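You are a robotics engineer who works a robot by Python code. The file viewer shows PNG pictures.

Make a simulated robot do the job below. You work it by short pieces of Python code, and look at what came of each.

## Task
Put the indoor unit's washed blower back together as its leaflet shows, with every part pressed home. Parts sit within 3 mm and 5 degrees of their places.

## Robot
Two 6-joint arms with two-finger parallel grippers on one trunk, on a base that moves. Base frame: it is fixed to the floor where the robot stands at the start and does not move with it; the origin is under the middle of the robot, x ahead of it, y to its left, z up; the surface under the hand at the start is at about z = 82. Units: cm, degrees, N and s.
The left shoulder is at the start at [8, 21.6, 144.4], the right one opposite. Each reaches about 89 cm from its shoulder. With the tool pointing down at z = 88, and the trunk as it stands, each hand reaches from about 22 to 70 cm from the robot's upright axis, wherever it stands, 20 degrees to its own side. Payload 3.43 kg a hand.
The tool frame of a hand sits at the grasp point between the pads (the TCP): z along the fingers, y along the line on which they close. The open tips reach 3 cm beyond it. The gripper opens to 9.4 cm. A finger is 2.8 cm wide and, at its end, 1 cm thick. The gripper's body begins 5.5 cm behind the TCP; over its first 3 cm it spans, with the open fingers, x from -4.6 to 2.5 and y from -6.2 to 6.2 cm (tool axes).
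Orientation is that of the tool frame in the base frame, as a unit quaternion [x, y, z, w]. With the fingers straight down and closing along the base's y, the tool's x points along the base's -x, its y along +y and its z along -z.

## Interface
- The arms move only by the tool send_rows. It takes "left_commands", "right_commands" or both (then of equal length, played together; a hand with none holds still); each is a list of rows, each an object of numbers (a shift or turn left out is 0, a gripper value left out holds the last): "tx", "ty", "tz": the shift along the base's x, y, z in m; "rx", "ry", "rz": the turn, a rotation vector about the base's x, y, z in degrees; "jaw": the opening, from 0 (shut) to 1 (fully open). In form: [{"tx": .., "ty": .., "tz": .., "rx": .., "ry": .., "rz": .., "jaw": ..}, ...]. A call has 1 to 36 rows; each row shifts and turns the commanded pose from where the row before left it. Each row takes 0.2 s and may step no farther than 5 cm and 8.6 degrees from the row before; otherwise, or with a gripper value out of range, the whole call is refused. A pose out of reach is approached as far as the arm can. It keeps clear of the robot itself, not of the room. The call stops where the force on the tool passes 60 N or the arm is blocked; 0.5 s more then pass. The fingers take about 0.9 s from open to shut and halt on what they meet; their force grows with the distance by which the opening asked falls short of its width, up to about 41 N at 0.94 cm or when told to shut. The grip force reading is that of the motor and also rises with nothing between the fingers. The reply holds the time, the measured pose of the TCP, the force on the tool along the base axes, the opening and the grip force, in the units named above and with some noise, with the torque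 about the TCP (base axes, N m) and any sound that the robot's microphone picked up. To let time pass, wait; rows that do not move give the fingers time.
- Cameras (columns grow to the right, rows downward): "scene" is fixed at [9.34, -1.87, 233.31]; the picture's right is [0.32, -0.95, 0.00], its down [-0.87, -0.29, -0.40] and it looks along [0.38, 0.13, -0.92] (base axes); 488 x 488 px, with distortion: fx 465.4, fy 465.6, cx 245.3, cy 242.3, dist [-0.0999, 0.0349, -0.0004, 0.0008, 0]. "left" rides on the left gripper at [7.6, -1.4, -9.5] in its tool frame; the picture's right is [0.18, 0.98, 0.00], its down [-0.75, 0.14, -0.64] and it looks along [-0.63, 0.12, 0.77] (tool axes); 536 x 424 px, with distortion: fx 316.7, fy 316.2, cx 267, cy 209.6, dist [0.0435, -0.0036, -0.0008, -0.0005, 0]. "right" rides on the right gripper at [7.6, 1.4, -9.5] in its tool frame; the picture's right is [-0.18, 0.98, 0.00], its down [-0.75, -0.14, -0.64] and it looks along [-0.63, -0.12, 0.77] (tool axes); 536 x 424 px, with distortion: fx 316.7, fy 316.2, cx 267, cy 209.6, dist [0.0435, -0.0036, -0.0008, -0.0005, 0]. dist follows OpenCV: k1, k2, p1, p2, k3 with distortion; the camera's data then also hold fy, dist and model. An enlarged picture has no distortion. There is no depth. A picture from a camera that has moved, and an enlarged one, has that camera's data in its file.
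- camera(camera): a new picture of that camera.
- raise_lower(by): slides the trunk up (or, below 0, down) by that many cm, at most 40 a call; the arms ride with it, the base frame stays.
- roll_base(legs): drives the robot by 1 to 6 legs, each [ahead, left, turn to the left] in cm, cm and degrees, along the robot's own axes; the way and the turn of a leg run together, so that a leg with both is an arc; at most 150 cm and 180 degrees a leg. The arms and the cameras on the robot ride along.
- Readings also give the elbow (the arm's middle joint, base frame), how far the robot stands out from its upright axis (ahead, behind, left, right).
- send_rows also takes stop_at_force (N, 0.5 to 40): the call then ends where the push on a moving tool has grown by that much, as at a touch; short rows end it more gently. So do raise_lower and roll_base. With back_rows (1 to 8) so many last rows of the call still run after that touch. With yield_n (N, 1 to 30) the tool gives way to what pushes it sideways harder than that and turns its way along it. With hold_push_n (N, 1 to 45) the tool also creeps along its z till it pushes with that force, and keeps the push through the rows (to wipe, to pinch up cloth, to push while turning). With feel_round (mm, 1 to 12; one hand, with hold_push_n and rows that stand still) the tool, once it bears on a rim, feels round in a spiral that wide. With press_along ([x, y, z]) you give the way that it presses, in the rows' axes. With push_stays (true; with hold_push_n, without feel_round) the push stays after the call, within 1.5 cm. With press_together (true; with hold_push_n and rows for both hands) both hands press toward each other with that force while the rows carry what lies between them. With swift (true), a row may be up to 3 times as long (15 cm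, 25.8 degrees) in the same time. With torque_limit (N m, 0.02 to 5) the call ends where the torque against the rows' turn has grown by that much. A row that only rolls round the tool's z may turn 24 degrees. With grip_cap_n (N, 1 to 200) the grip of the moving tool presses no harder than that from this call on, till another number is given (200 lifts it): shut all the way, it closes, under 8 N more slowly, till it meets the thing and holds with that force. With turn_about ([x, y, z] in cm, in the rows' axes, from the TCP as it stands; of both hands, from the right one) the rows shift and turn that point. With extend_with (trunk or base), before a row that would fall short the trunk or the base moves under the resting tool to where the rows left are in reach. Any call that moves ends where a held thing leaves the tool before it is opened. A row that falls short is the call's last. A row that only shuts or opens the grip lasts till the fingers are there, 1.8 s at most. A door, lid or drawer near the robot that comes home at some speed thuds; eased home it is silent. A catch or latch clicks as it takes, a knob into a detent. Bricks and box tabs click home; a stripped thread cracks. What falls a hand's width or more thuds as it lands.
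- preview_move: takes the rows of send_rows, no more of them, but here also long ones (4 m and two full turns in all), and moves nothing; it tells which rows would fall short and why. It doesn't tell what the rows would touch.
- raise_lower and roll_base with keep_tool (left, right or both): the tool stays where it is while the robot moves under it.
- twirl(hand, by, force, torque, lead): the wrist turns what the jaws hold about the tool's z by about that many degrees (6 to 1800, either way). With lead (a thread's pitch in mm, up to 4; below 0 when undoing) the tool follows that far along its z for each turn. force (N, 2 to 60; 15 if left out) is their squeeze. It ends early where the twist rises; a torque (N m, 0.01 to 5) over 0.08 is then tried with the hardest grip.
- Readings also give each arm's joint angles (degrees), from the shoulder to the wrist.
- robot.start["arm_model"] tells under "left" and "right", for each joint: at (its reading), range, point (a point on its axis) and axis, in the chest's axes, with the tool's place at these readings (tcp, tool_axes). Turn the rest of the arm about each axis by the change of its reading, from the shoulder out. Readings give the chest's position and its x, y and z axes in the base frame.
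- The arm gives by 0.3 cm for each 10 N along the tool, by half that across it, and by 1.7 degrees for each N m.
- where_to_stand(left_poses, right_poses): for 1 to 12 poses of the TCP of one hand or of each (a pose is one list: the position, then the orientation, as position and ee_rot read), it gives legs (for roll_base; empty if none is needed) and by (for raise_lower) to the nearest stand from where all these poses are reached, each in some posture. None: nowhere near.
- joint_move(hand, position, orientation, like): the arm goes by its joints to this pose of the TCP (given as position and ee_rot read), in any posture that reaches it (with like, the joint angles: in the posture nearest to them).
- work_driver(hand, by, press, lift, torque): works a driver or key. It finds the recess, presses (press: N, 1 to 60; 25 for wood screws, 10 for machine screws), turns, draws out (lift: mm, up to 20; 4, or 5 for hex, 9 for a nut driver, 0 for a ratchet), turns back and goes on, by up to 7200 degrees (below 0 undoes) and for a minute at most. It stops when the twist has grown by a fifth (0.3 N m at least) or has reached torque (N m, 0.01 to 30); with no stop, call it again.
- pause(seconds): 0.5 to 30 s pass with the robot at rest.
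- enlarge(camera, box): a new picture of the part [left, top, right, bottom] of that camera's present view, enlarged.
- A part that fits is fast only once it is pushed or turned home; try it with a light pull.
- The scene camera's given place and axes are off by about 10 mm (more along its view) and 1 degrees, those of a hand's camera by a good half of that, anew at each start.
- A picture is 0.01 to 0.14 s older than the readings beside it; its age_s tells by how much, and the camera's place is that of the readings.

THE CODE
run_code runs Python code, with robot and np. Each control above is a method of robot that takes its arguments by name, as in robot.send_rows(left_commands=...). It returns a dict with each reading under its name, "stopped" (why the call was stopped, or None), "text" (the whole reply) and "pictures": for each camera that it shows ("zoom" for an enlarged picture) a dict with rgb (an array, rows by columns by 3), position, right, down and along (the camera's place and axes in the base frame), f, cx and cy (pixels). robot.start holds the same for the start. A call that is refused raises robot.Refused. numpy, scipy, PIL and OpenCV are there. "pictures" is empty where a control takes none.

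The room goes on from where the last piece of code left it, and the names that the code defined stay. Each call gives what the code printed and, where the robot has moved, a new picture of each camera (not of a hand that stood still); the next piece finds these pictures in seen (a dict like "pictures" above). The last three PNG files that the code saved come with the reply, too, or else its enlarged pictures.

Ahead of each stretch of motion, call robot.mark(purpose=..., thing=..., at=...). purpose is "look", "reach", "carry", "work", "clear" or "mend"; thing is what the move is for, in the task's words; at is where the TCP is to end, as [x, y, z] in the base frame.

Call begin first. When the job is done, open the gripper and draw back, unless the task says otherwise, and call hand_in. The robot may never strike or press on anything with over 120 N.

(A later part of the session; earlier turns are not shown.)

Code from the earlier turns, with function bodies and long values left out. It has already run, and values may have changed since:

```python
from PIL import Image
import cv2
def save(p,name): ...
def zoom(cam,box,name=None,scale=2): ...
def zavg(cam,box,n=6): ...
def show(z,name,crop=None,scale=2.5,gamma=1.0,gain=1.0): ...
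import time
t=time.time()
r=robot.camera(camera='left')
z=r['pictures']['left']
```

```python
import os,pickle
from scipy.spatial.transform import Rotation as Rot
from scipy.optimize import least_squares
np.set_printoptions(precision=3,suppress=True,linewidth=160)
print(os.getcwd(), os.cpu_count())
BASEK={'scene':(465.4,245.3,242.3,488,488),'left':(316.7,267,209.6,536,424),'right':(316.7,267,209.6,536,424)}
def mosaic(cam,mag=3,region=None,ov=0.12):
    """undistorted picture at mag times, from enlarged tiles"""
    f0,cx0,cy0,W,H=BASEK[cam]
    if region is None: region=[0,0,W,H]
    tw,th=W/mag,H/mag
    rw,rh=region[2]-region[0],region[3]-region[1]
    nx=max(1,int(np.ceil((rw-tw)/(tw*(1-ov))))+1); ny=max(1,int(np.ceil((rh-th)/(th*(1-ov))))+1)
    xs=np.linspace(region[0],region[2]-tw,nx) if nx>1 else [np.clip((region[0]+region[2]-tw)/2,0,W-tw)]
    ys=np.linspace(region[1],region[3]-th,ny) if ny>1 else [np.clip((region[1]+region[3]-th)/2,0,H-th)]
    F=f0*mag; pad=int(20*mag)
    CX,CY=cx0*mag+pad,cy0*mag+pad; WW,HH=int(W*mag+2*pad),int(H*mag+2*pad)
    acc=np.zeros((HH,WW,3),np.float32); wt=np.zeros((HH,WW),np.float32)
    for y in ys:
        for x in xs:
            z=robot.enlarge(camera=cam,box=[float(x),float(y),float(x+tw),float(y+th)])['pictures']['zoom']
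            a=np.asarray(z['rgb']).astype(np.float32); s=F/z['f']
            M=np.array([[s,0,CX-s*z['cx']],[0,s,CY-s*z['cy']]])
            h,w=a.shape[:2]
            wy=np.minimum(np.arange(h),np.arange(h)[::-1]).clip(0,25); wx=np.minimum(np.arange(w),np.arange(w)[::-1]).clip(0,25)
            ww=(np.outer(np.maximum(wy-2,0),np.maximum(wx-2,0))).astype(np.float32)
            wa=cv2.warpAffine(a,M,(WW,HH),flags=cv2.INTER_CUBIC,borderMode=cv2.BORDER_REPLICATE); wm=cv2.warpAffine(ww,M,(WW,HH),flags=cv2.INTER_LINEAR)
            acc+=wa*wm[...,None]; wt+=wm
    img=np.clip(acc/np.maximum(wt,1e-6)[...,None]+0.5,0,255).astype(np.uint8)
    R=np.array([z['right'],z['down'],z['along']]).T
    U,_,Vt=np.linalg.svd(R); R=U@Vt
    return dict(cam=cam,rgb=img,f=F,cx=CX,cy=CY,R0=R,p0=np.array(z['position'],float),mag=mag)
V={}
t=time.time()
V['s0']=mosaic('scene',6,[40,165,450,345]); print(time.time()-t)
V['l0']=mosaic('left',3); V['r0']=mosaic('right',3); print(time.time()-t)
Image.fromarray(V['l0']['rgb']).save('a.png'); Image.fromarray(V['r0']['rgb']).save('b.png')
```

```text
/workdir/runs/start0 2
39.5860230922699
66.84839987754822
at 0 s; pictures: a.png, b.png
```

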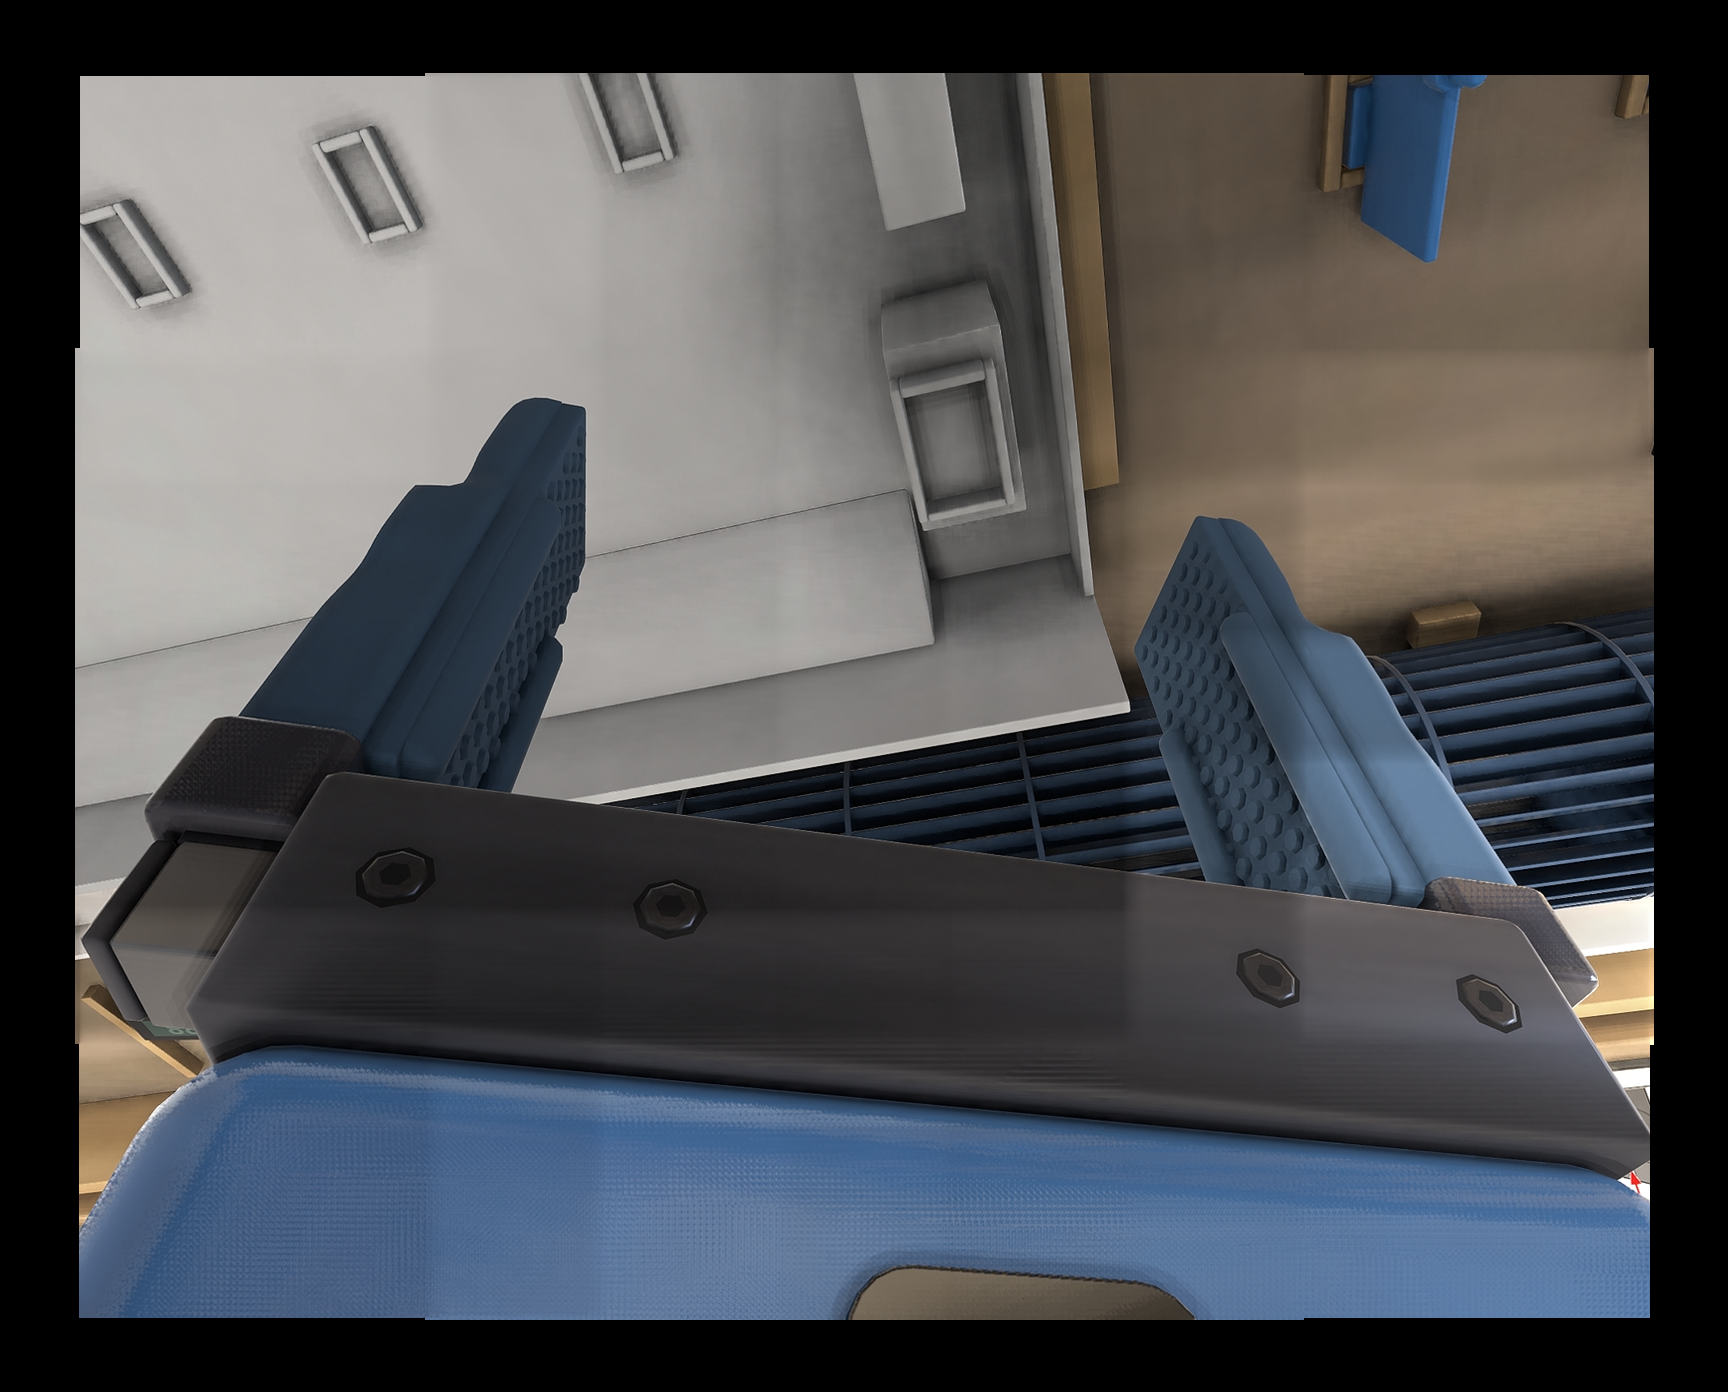

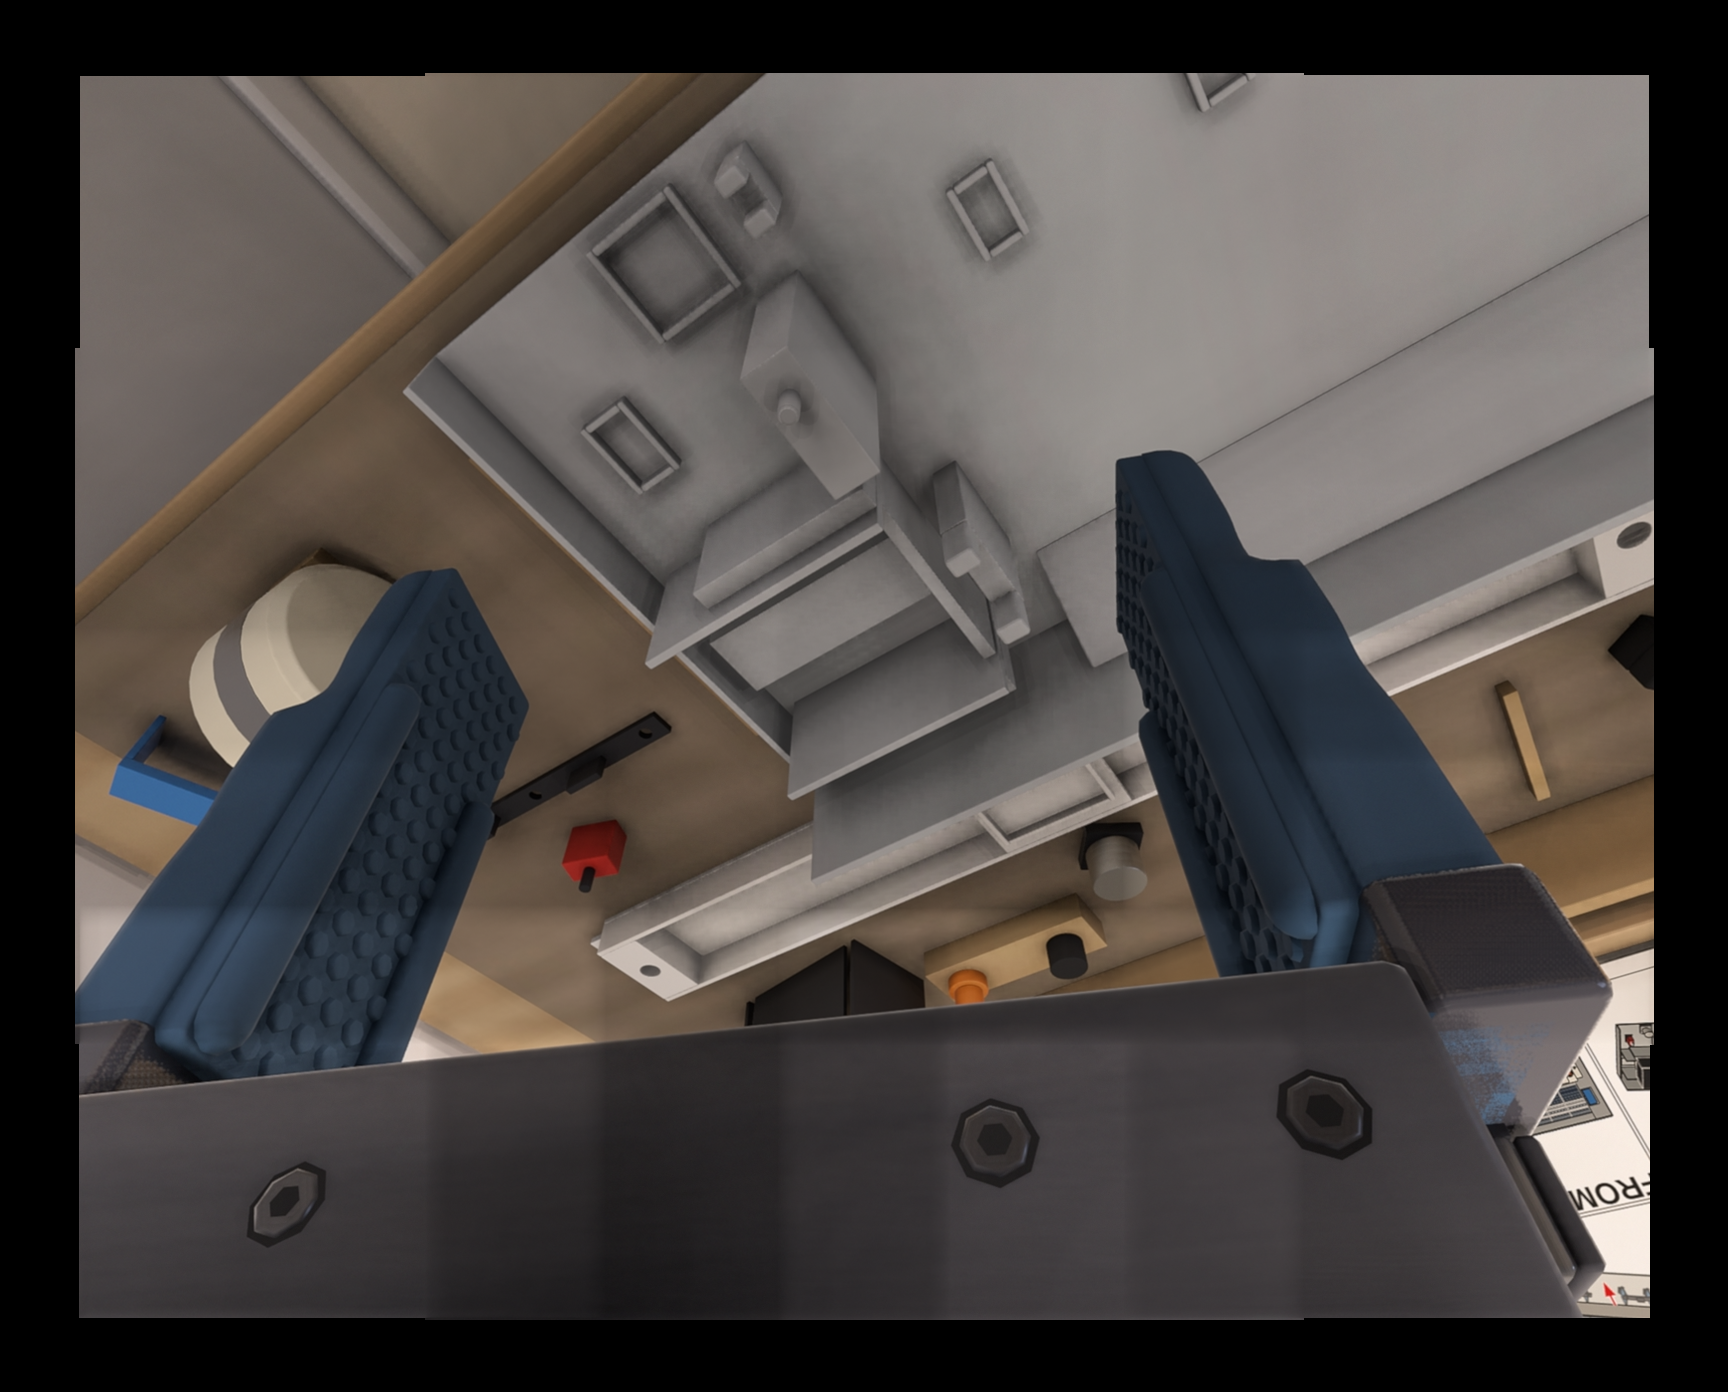

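```python
def pose(v): return v.get('R',v['R0']),v.get('p',v['p0'])
def proj(v,P):
    R,p=pose(v); c=(np.asarray(P,float)-p)@R
    return np.stack([v['cx']+v['f']*c[...,0]/c[...,2],v['cy']+v['f']*c[...,1]/c[...,2]],-1)
def ray(v,uv):
    R,p=pose(v); uv=np.asarray(uv,float)
    d=np.stack([(uv[...,0]-v['cx'])/v['f'],(uv[...,1]-v['cy'])/v['f'],np.ones(uv.shape[:-1])],-1)@R.T
    return p,d/np.linalg.norm(d,axis=-1,keepdims=True)
def onz(v,uv,z):
    p,d=ray(v,uv); return p+d*((z-p[2])/d[...,2])[...,None]
im=V['s0']['rgb']; ys,xs=np.nonzero(im.sum(2)); print(xs.min(),xs.max(),ys.min(),ys.max())
Image.fromarray(im[1100:2200,300:1700]).save('a.png'); Image.fromarray(im[1100:2200,1500:2900]).save('b.png')
```

```text
331 2844 1097 2207
at 0 s; pictures: a.png, b.png
```

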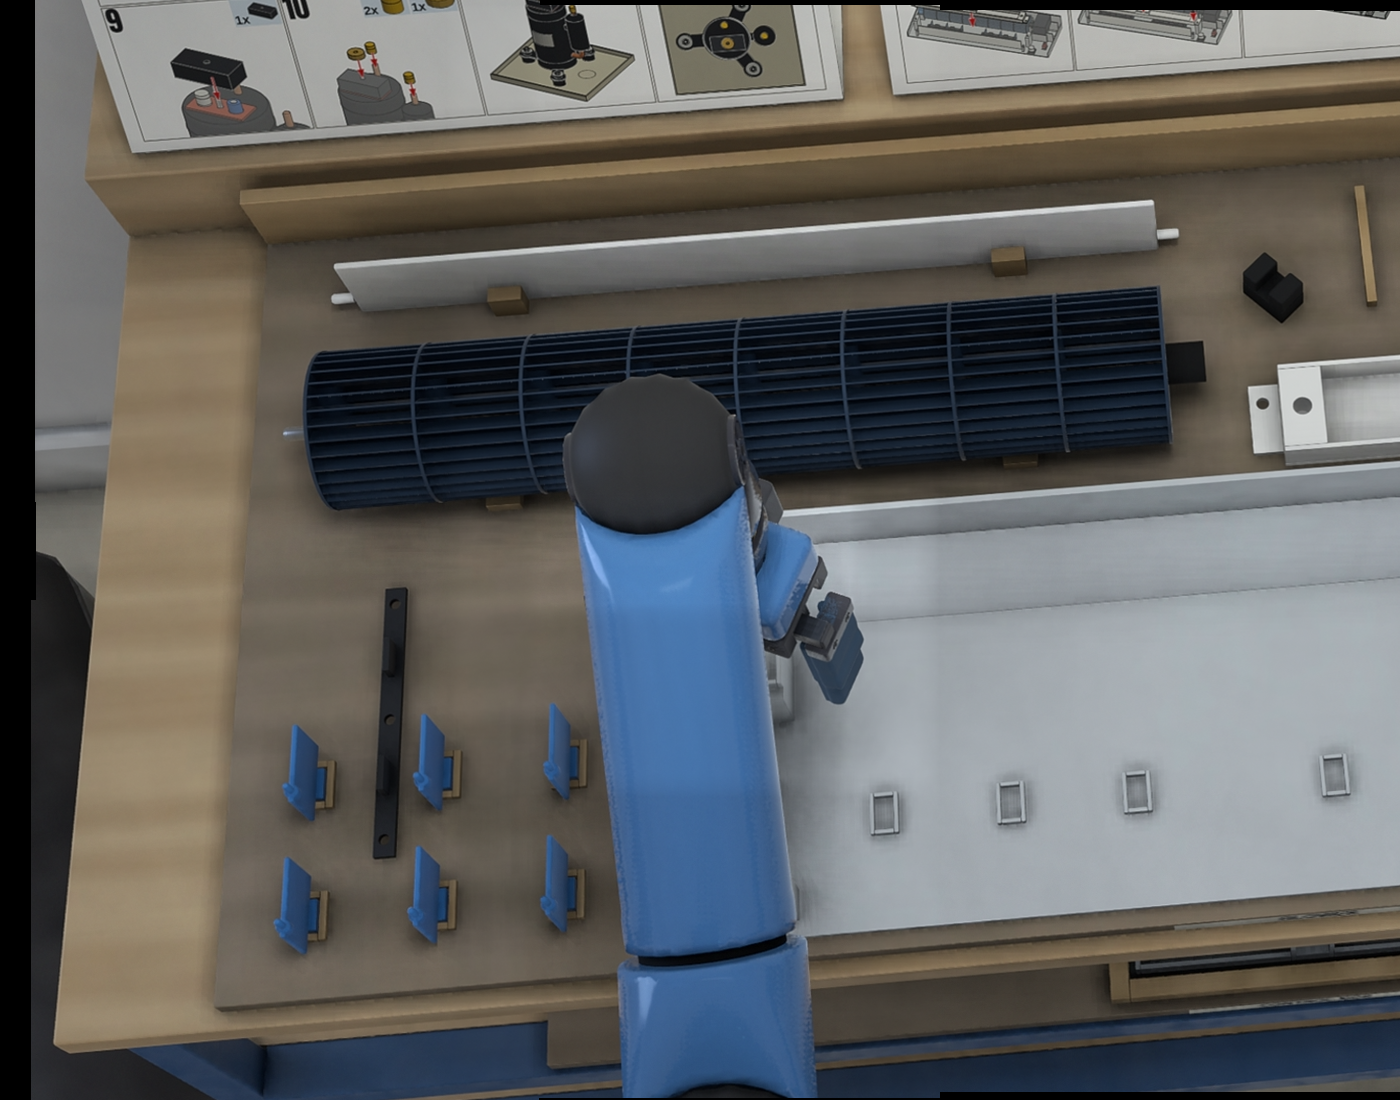

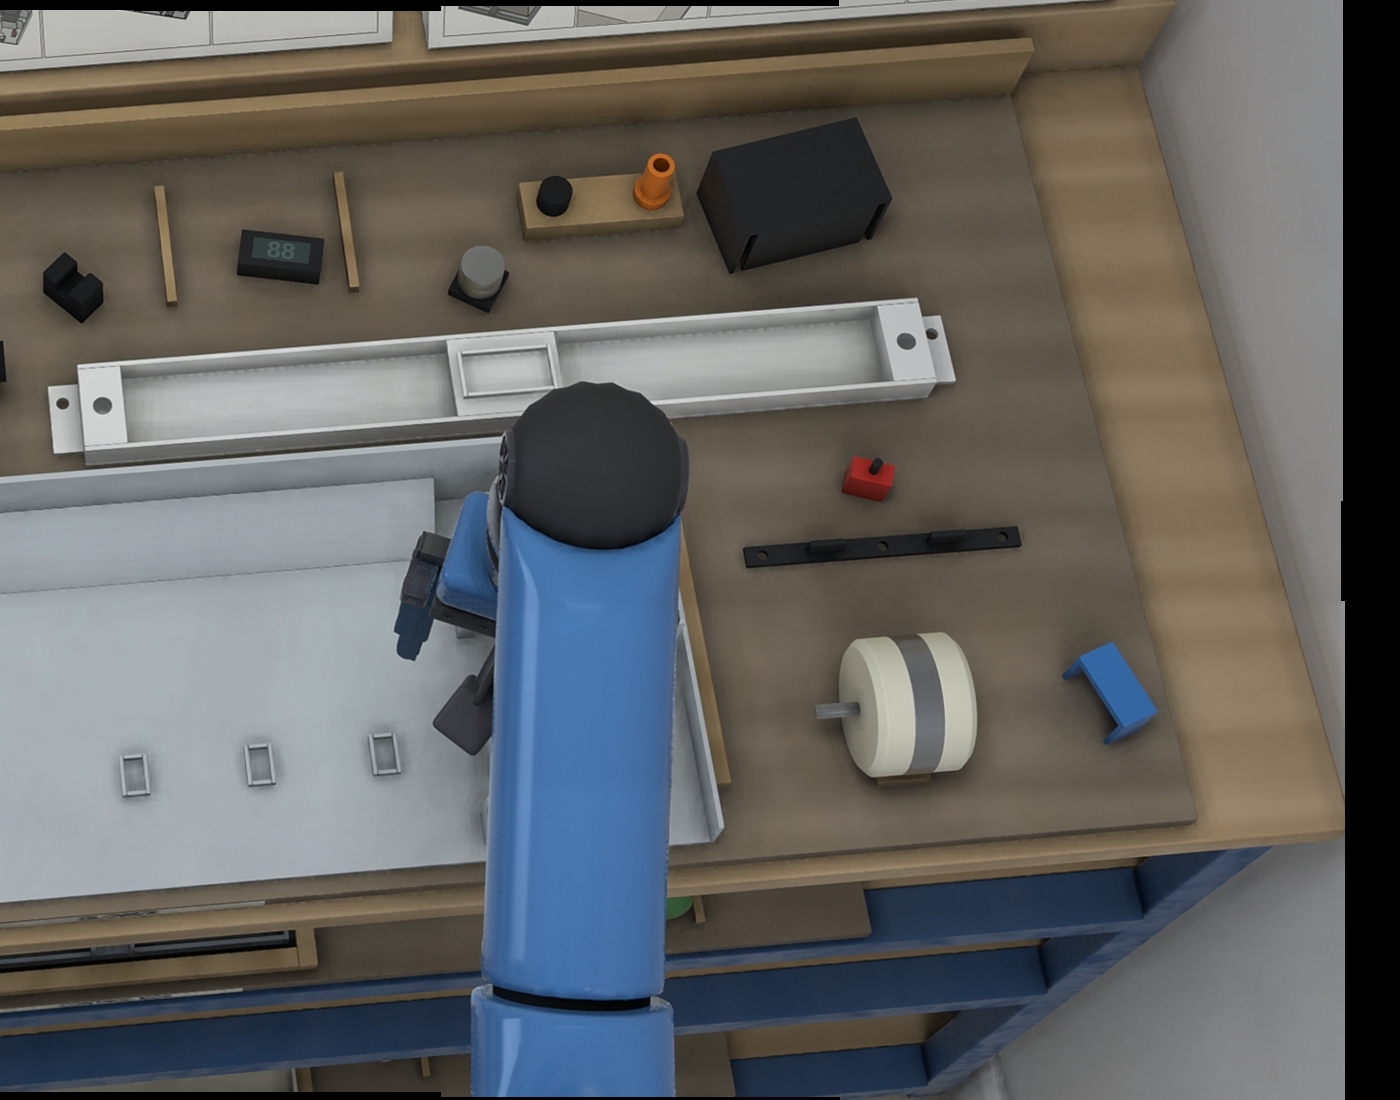

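```python
s=V['s0']
A=lambda x,y:(x+300,y+1100); Bp=lambda x,y:(x+1500,y+1100)
c=[onz(s,A(216,1006),82),onz(s,Bp(1196,818),82),onz(s,Bp(1011,96),82),onz(s,A(268,246),82)]
print(np.array(c))
d=c[0]-c[1]; th=np.degrees(np.arctan2(d[1],d[0]))-90; print(th,np.linalg.norm(d)); d=c[3]-c[2]; print(np.degrees(np.arctan2(d[1],d[0]))-90,np.linalg.norm(d))
TH=th
def Rz(a): return Rot.from_euler('z',a,degrees=True).as_matrix()
def toB(P): return np.asarray(P,float)@Rz(TH)
def toW(P): return np.asarray(P,float)@Rz(TH).T
print(toB(c))
for n,uv,z in [('sock1',A(885,813),82.8),('sock2',A(1011,802),82.8),('sock3',A(1137,791),82.8),('sock4',A(1334,775),82.8),('sock5',Bp(259,764),82.8),('sock6',Bp(384,754),82.8),
 ('bearing',Bp(73,280),84),('display',Bp(281,252),83),('stepper',Bp(482,263),84.5),('plug',Bp(555,188),85),('spout',Bp(660,164),87),('cover',Bp(801,177),87.5),('panL',Bp(102,405),84.5),('panR',Bp(906,341),84.5),
 ('switch',Bp(873,470),84),('link2',Bp(883,546),82.3),('motor',Bp(912,703),86.5),('cap',Bp(1118,685),85),('link1',A(390,720),82.3),('fanL',A(285,434),87),('fanR',A(1205,361),87),('flapL',A(333,299),83),('flapR',A(1179,233),83),
 ('v1',A(322,784),82.5),('v6',A(573,893),82.5),('edge',A(55,1044),81.5),('edge',Bp(1345,830),81.5),('rail',A(241,192),88),('ledge',A(87,180),90),('chassisFR',Bp(716,840),82.3)]:
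    print(n,toB(onz(s,uv,z)))
print(toB(robot.start['left_position']),toB(robot.start['right_position']))
```

```text
[[ 23.39   64.908  82.   ]
 [ 72.161 -46.057  82.   ]
 [115.414 -27.036  82.   ]
 [ 66.614  83.851  82.   ]]
23.72618979638453 121.2104036289783
23.75384278314243 121.15094872864991
[[ 47.53   50.011  82.   ]
 [ 47.53  -71.199  82.   ]
 [ 94.781 -71.19   82.   ]
 [ 94.723  49.961  82.   ]]
sock1 [55.015 13.196 82.8  ]
sock2 [55.035  6.151 82.8  ]
sock3 [55.056 -0.917 82.8  ]
sock4 [ 55.018 -12.008  82.8  ]
sock5 [ 55.043 -19.079  82.8  ]
sock6 [ 55.01  -26.165  82.8  ]
bearing [ 85.919 -11.212  84.   ]
display [ 87.245 -24.036  83.   ]
stepper [ 84.646 -35.818  84.5  ]
plug [ 89.099 -40.872  85.   ]
spout [ 89.083 -46.942  87.   ]
cover [ 87.182 -55.051  87.5  ]
panL [ 77.252 -12.188  84.5  ]
panR [ 77.242 -60.173  84.5  ]
switch [ 69.355 -56.715  84.   ]
link2 [ 65.22  -56.911  82.3  ]
motor [ 54.215 -55.191  86.5  ]
cap [ 54.725 -67.438  85.   ]
link1 [63.132 41.136 82.3  ]
fanL [79.389 46.429 87.   ]
fanR [79.401 -6.698 87.   ]
flapL [90.141 45.466 83.   ]
flapR [90.17  -5.804 83.   ]
v1 [59.581 44.727 82.5  ]
v6 [52.028 30.568 82.5  ]
edge [46.324 58.795 81.5  ]
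edge [ 46.239 -79.59   81.5  ]
rail [95.087 49.578 88.   ]
ledge [95.494 57.886 90.   ]
chassisFR [ 48.553 -44.053  82.3  ]
[60.261 18.584 99.85 ] [ 53.303 -29.905 105.94 ]
at 0 s; pictures: none, as the robot has not moved
```

```python
TH=23.74
R0T=Rot.from_quat([0,1,0,0])
def quatB(yaw,tilt=0):  # yaw in the bench frame; tilt>0: fingers lean away from the robot
    return (Rot.from_euler('z',TH,degrees=True)*Rot.from_euler('y',-tilt,degrees=True)*Rot.from_euler('z',yaw,degrees=True)*R0T).as_quat()
def PB(a,b,z,yaw=0,tilt=0): return [float(x) for x in list(toW([a,b,z]))+list(quatB(yaw,tilt))]
def wts(**k):
    r=robot.where_to_stand(**k); print(r['text']); return r
r=wts(left_poses=[PB(90.2,20,88,90)])
print({k:v for k,v in r.items() if k!='text'})
r=wts(right_poses=[PB(89,-47,88,0)])
r=wts(right_poses=[PB(89,-47,88,0)],left_poses=[PB(90.2,20,88,90)])
r=wts(right_poses=[PB(95,-47,88,0)])
r=wts(right_poses=[PB(100,-20,88,0)])
r=wts(right_poses=[PB(110,-20,88,0)])
r=wts(left_poses=[PB(86,-11,86,40),PB(66,21,90,0)])
```

```text
legs: [[15.0, 7.5, 0.0]]
by: -20.0
{'stopped': None, 'legs': [[15.0, 7.5, 0.0]], 'by': -20.0, 'pictures': {}}
legs: [[30.0, -15.0, 0.0], [0.0, 0.0, 30.0]]
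by: -20.0
legs: [[30.0, -15.0, 0.0], [0.0, 0.0, 15.0]]
by: -30.0
legs: [[30.0, -15.0, 0.0], [0.0, 0.0, 30.0]]
by: -30.0
legs: None
by: None
legs: None
by: None
legs: [[22.5, -15.0, 0.0], [0.0, 0.0, -30.0]]
by: -10.0
at 0 s; pictures: scene
```

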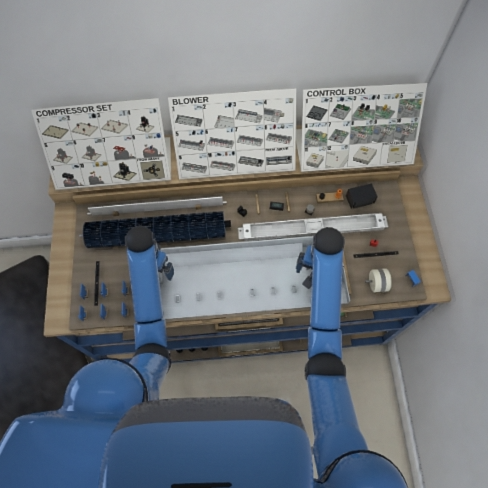

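```python
for i in range(5):
    r=robot.pause(seconds=0.5)
    zl=robot.camera(camera='left')['pictures']['left']; zr=robot.camera(camera='right')['pictures']['right']
    print(r['left_position'],r['left_ee_rot'],zl['position'],zl['along'],r['right_position'],zr['position'],r['robot x, y, heading'],r['chest position'])
print(r['text'])
```

```text
[47.69, 41.26, 99.85] [0.0, 1.0, 0.0, 0.001] [ 40.06  39.96 109.46] [ 0.631  0.119 -0.767] [60.83, -5.92, 105.95] [ 53.26  -4.3  115.33] [-0.03, -0.38, -0.0] [0.07, -0.02, 144.41]
[47.69, 41.26, 99.85] [0.0, 1.0, 0.0, 0.001] [ 40.05  39.96 109.46] [ 0.631  0.119 -0.767] [60.83, -5.93, 105.95] [ 53.26  -4.31 115.32] [-0.03, -0.38, -0.0] [0.07, -0.02, 144.41]
[47.69, 41.26, 99.85] [0.0, 1.0, 0.0, 0.001] [ 40.05  39.96 109.46] [ 0.631  0.119 -0.767] [60.83, -5.93, 105.95] [ 53.26  -4.31 115.32] [-0.03, -0.38, -0.0] [0.07, -0.02, 144.41]
[47.69, 41.26, 99.85] [0.0, 1.0, 0.0, 0.001] [ 40.05  39.96 109.46] [ 0.631  0.119 -0.767] [60.83, -5.93, 105.94] [ 53.26  -4.31 115.32] [-0.03, -0.38, -0.0] [0.07, -0.02, 144.41]
[47.69, 41.26, 99.85] [0.0, 1.0, 0.0, 0.001] [ 40.05  39.96 109.46] [ 0.631  0.119 -0.767] [60.83, -5.93, 105.94] [ 53.26  -4.31 115.32] [-0.03, -0.38, -0.0] [0.07, -0.02, 144.41]
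time: 2.5
left_position: [47.69, 41.26, 99.85]
left_ee_rot: [0.0, 1.0, 0.0, 0.001]
left_force: [-0.2, 0.7, -0.7]
left_mean force: [-0.42, 0.27, -0.24]
left_moment: [-0.02, -0.01, 0.01]
left_width: 9.39
left_gripper_force: 0.1
left_joint angles: [26.4, 16.6, 0.0, 97.9, 0.0, -114.5, -26.4]
left_elbow: [20.39, 28.03, 110.67]
right_position: [60.83, -5.93, 105.94]
right_ee_rot: [0.0, 1.0, 0.0, 0.0]
right_force: [-0.7, 0.2, -0.2]
right_mean force: [-0.07, -0.39, 0.19]
right_moment: [0.01, 0.01, 0.0]
right_width: 9.41
right_gripper_force: 0.1
right_joint angles: [-16.6, 36.3, 0.0, 76.9, 0.0, -113.2, 16.6]
right_elbow: [31.49, -14.74, 117.59]
trunk travel left (down, up): [-77.5, 6.5]
robot x, y, heading: [-0.03, -0.38, -0.0]
stands out: [65.7, 33.2, 47.5, 30.4]
chest position: [0.07, -0.02, 144.41]
chest axes: [[1.0, 0.0, -0.0003], [0.0, 1.0, -0.0001], [0.0003, 0.0001, 1.0]]
at 3 s; pictures: scene
```

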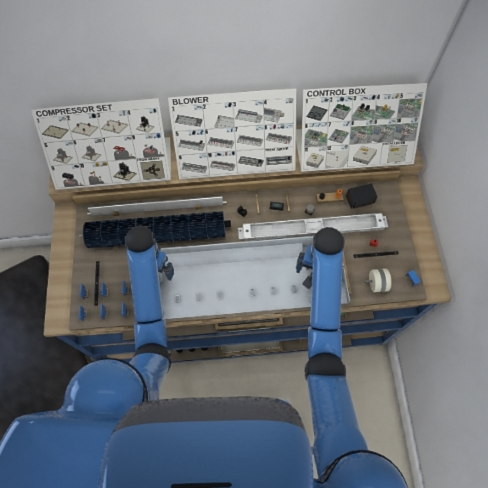

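```python
LAST={'r':r}
def upd(r):
    if 'left_position' in r: LAST['r']=r
    return r
def tcp(h): return np.array(LAST['r'][h+'_position'],float)
def rot(h): return Rot.from_quat(LAST['r'][h+'_ee_rot'])
def yawtilt(R):
    M=Rz(TH).T@R.as_matrix()
    yaw=np.degrees(np.arctan2(-M[1,0],-M[0,0]))
    return yaw,np.degrees(np.arcsin(M[0,2])),np.degrees(np.arcsin(M[1,2]))
def st(hs=('left','right')):
    r=LAST['r']
    print('t',r['time'],'stopped',r['stopped'],'H',r['chest position'][2],'base',r['robot x, y, heading'])
    for h in hs:
        print(' ',h,toB(tcp(h)),'yaw,tilt',np.array(yawtilt(rot(h))),'w',r[h+'_width'],'g',r[h+'_gripper_force'],'F',toB(r.get(h+'_mean force',r[h+'_force'])).round(1),'M',toB(r[h+'_moment']).round(2),'J',r[h+'_joint angles'])
    known=('time','left_','right_','trunk','robot x','stands','chest')
    for l in r['text'].split('\n'):
        if not l.startswith(known): print('  >>',l)
def snap(name,cam,mag=3,region=None):
    if region is None and cam!='scene': region=[0,0,536,270 if cam=='left' else 330]
    v=mosaic(cam,mag,region); v['name']=name
    if cam!='scene':
        v['tp']=tcp(cam); v['tR']=rot(cam).as_matrix(); v['w']=LAST['r'][cam+'_width']; v['J']=LAST['r'][cam+'_joint angles']
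        print(name,'cam in tool',(v['p0']-v['tp'])@v['tR'])
    V[name]=v
    return v
for n,h in (('l0','left'),('r0','right')):
    v=V[n]; v['name']=n; v['tp']=tcp(h); v['tR']=rot(h).as_matrix(); v['w']=LAST['r'][h+'_width']; v['J']=LAST['r'][h+'_joint angles']; print((v['p0']-v['tp'])@v['tR'])
V['s0']['name']='s0'
def mark(p,thing,at): robot.mark(purpose=p,thing=thing,at=[float(x) for x in toW(at)])
mark('reach','bearing block',[67.7,32.3,99.85])
r=upd(robot.roll_base(legs=[[21.6,-4.7,23.74]])); st(); print(r['stands out'],toB(r['chest position']))
```

```text
[ 7.621 -1.3   -9.625]
[ 7.57  1.62 -9.38]
t 5.1 stopped None H 144.4 base [22.07, -0.64, 24.0]
  left [67.802 32.428 99.87 ] yaw,tilt [ 0.026 -0.112  0.024] w 9.39 g 0.2 F [ 0.2 -0.8  0.5] M [ 0.04 -0.02 -0.01] J [26.4, 16.6, 0.0, 97.9, 0.0, -114.5, -26.4]
  right [ 80.937 -14.709 105.78 ] yaw,tilt [ 0.161 -0.224  0.047] w 9.41 g 0.0 F [ 0.5 -1.  -0.4] M [-0.03  0.03  0.  ] J [-16.6, 36.3, 0.0, 76.9, 0.0, -113.3, 16.6]
[65.9, 39.1, 47.5, 33.9] [ 20.262  -8.824 144.4  ]
at 5 s; pictures: scene, right, left
```

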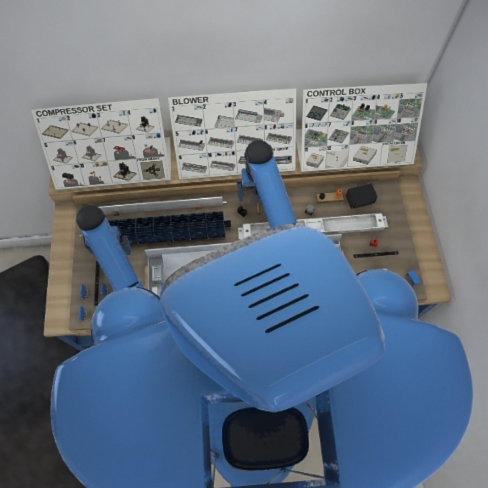

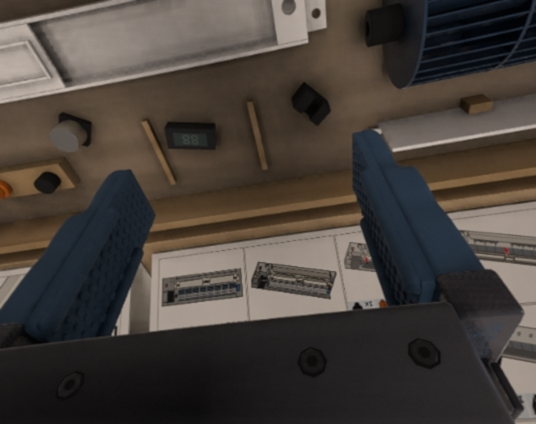

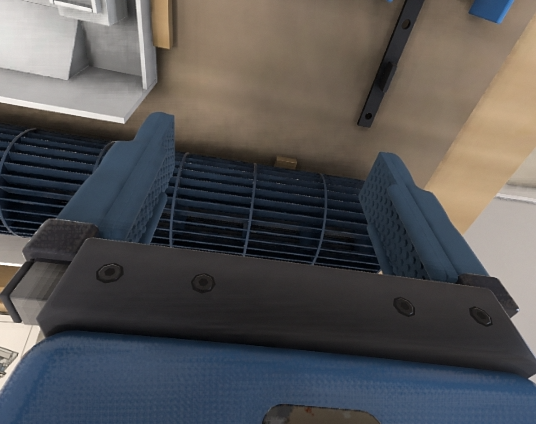

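```python
snap('l1','left'); snap('r1','right')
V['s1']=mosaic('scene',6,[40,165,250,345]); V['s1']['name']='s1'
z=zavg('right',[155,245,255,324],3); z['rgb']=z['rgb'][::-1,::-1]; show(z,'a.png',scale=2.4,gamma=0.8)
z=zavg('right',[245,240,345,319],3); z['rgb']=z['rgb'][::-1,::-1]; show(z,'b.png',scale=2.4,gamma=0.8)
Image.fromarray(V['r1']['rgb'][60:1060,60:1660]).save('c.png')
```

```text
l1 cam in tool [ 7.49  -1.405 -9.356]
r1 cam in tool [ 7.601  1.402 -9.459]
at 5 s; pictures: a.png, b.png, c.png
```

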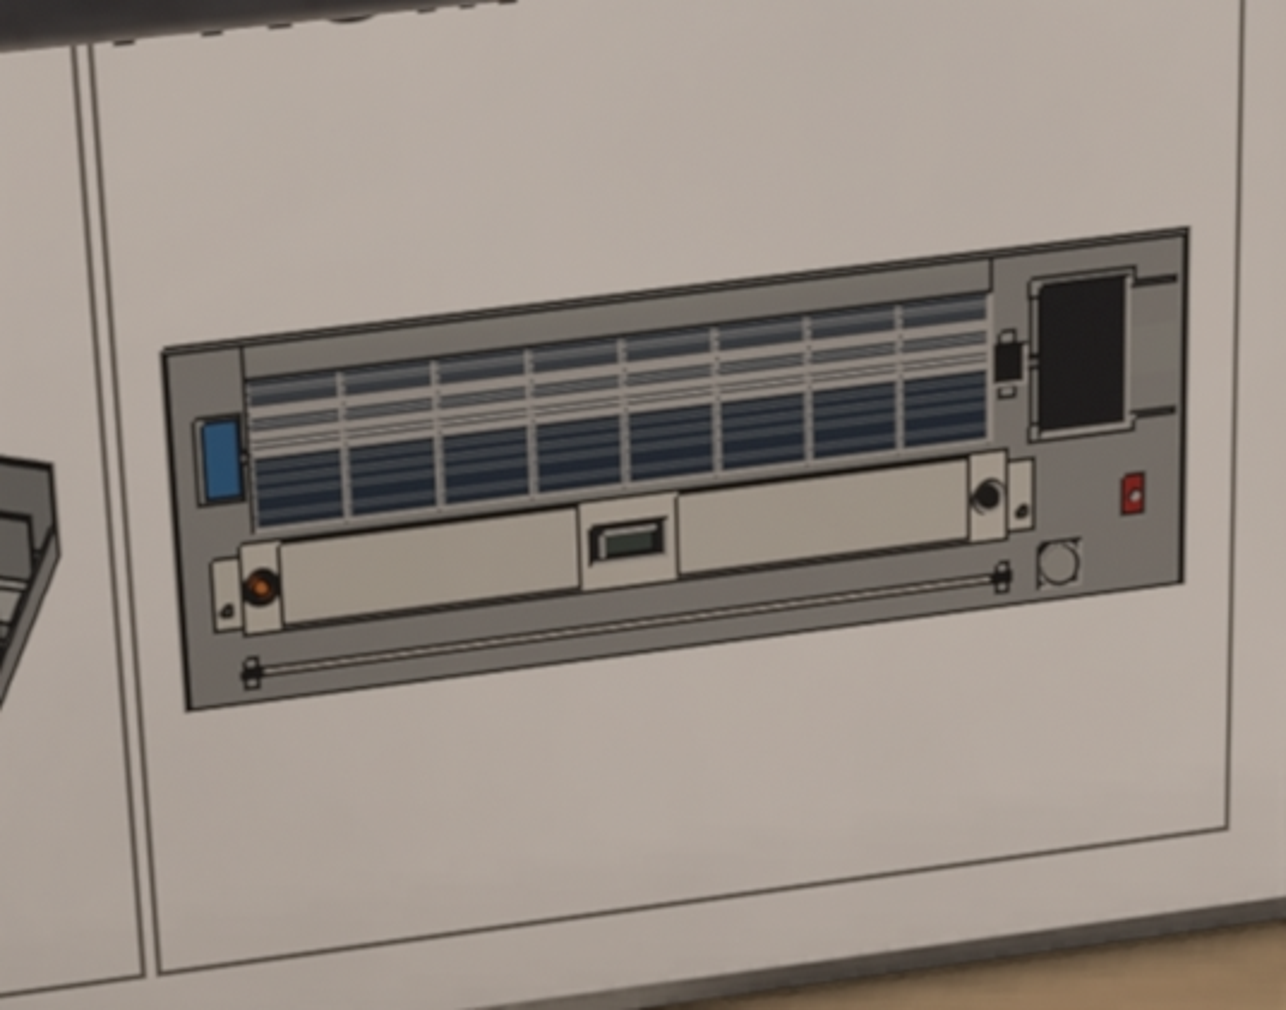

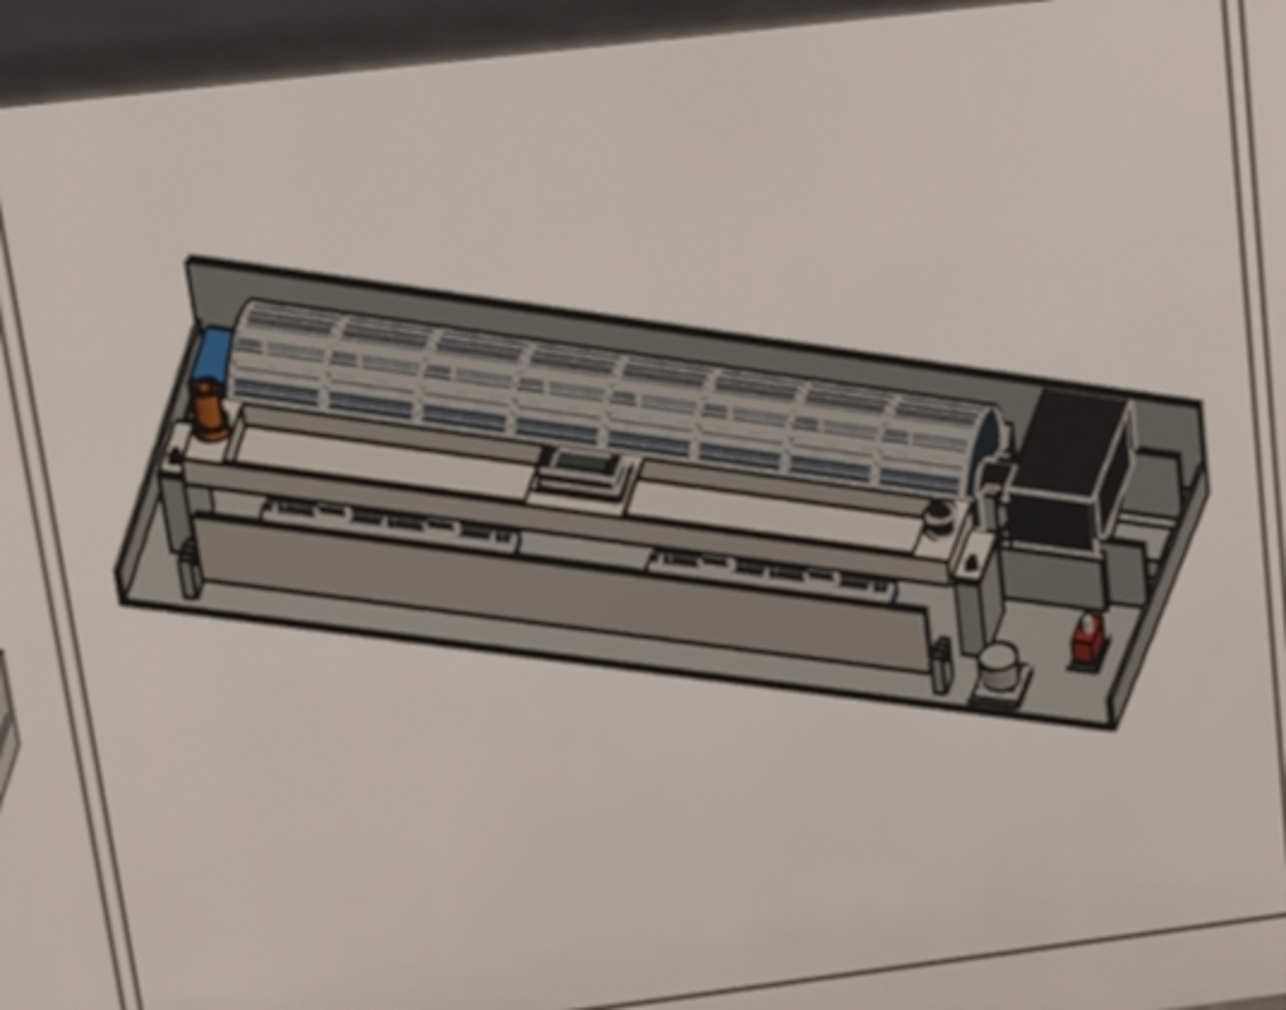

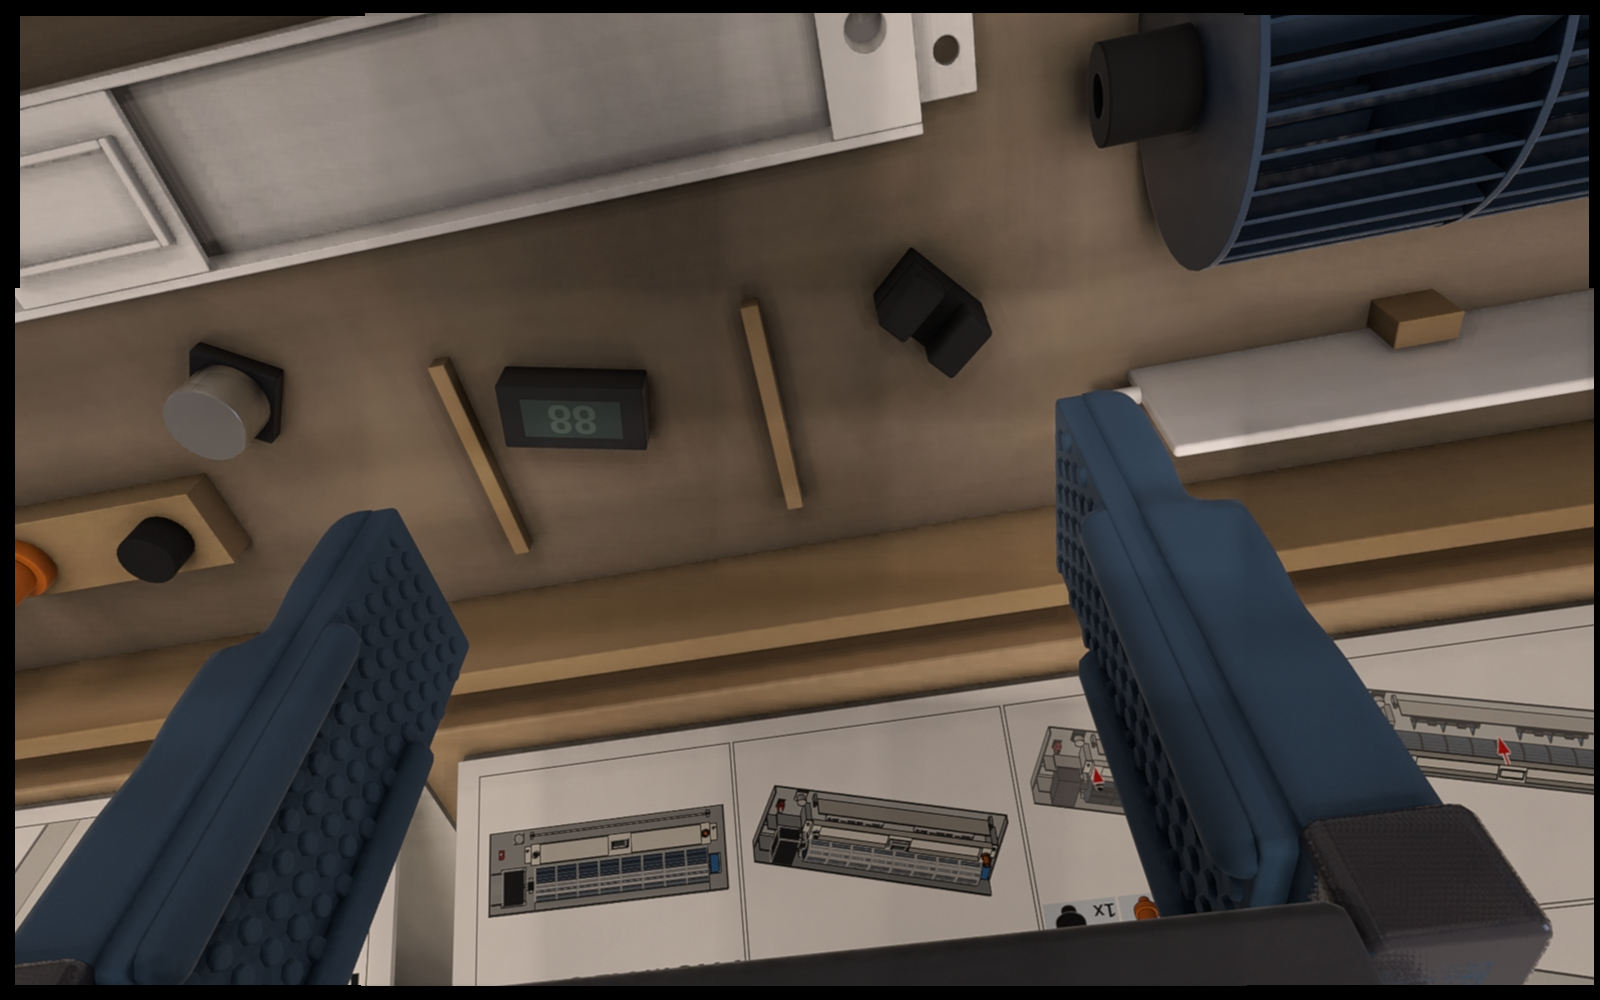

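```python
r0=robot.start; r1=LAST['r']
AM=robot.start['arm_model']
def fk(h,J,chest=None,axes=None):
    m=AM[h]; p=np.array(m['tcp'],float); R=np.array(m['tool_axes'],float).T
    for i in reversed(range(7)):
        ax=np.array(m['axis'][i],float)
        if np.linalg.norm(ax)<0.5: continue
        Q=Rot.from_rotvec(ax/np.linalg.norm(ax)*np.radians(J[i]-m['at'][i])).as_matrix(); o=np.array(m['point'][i])
        p=o+Q@(p-o); R=Q@R
    if chest is not None:
        C=np.array(axes).T; p=np.array(chest)+C@p; R=C@R
    return p,R
for rr,ns in ((r0,('l0','r0')),(r1,('l1','r1'))):
    C=np.array(rr['chest axes']).T; c=np.array(rr['chest position']); print(C.T.round(4).tolist(),c)
    for n,h in zip(ns,('left','right')):
        v=V[n]
        print(n,'cam/chest',(v['p0']-c)@C,Rot.from_matrix(C.T@v['R0']).as_euler('xyz',degrees=True),'tcp/chest',(np.array(rr[h+'_position'])-c)@C,'fk',fk(h,rr[h+'_joint angles'])[0],'elbow',(np.array(rr[h+'_elbow'])-c)@C, 'camrot in tool',Rot.from_matrix(v['tR'].T@v['R0']).as_euler('xyz',degrees=True))
Image.fromarray(V['l1']['rgb'][60:1000,60:1660]).save('a.png')
Image.fromarray(V['s1']['rgb'][1100:2200,300:1700]).save('b.png')
```

```text
[[1.0, 0.0, -0.0003], [0.0, 1.0, -0.0001], [0.0003, 0.0001, 1.0]] [  0.07  -0.02 144.41]
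l0 cam/chest [ 39.99   39.983 -34.934] [140.054  -0.025 100.67 ] tcp/chest [ 47.633  41.284 -44.542] fk [ 47.687  41.26  -44.345] elbow [ 20.33   28.053 -33.731] camrot in tool [-39.815   0.044  79.33 ]
r0 cam/chest [ 53.199  -4.287 -29.074] [140.119   0.101  79.358] tcp/chest [ 60.772  -5.906 -38.452] fk [ 60.757  -5.831 -38.381] elbow [ 31.428 -14.717 -26.812] camrot in tool [-39.865  -0.11  100.642]
[[0.9149, 0.4036, -0.0021], [-0.4036, 0.915, -0.0003], [0.0018, 0.0011, 1.0]] [ 22.1    0.08 144.4 ]
l1 cam/chest [ 40.187  39.809 -35.065] [140.006   0.024 100.611] tcp/chest [ 47.678  41.216 -44.419] fk [ 47.687  41.26  -44.345] elbow [ 20.297  27.704 -33.48 ] camrot in tool [-39.978  -0.062  79.351]
r1 cam/chest [ 53.162  -4.561 -29.02 ] [140.105   0.096  79.352] tcp/chest [ 60.748  -5.939 -38.495] fk [ 60.723  -5.841 -38.381] elbow [ 31.277 -14.846 -27.279] camrot in tool [-40.01   -0.139 100.747]
at 5 s; pictures: a.png, b.png
```

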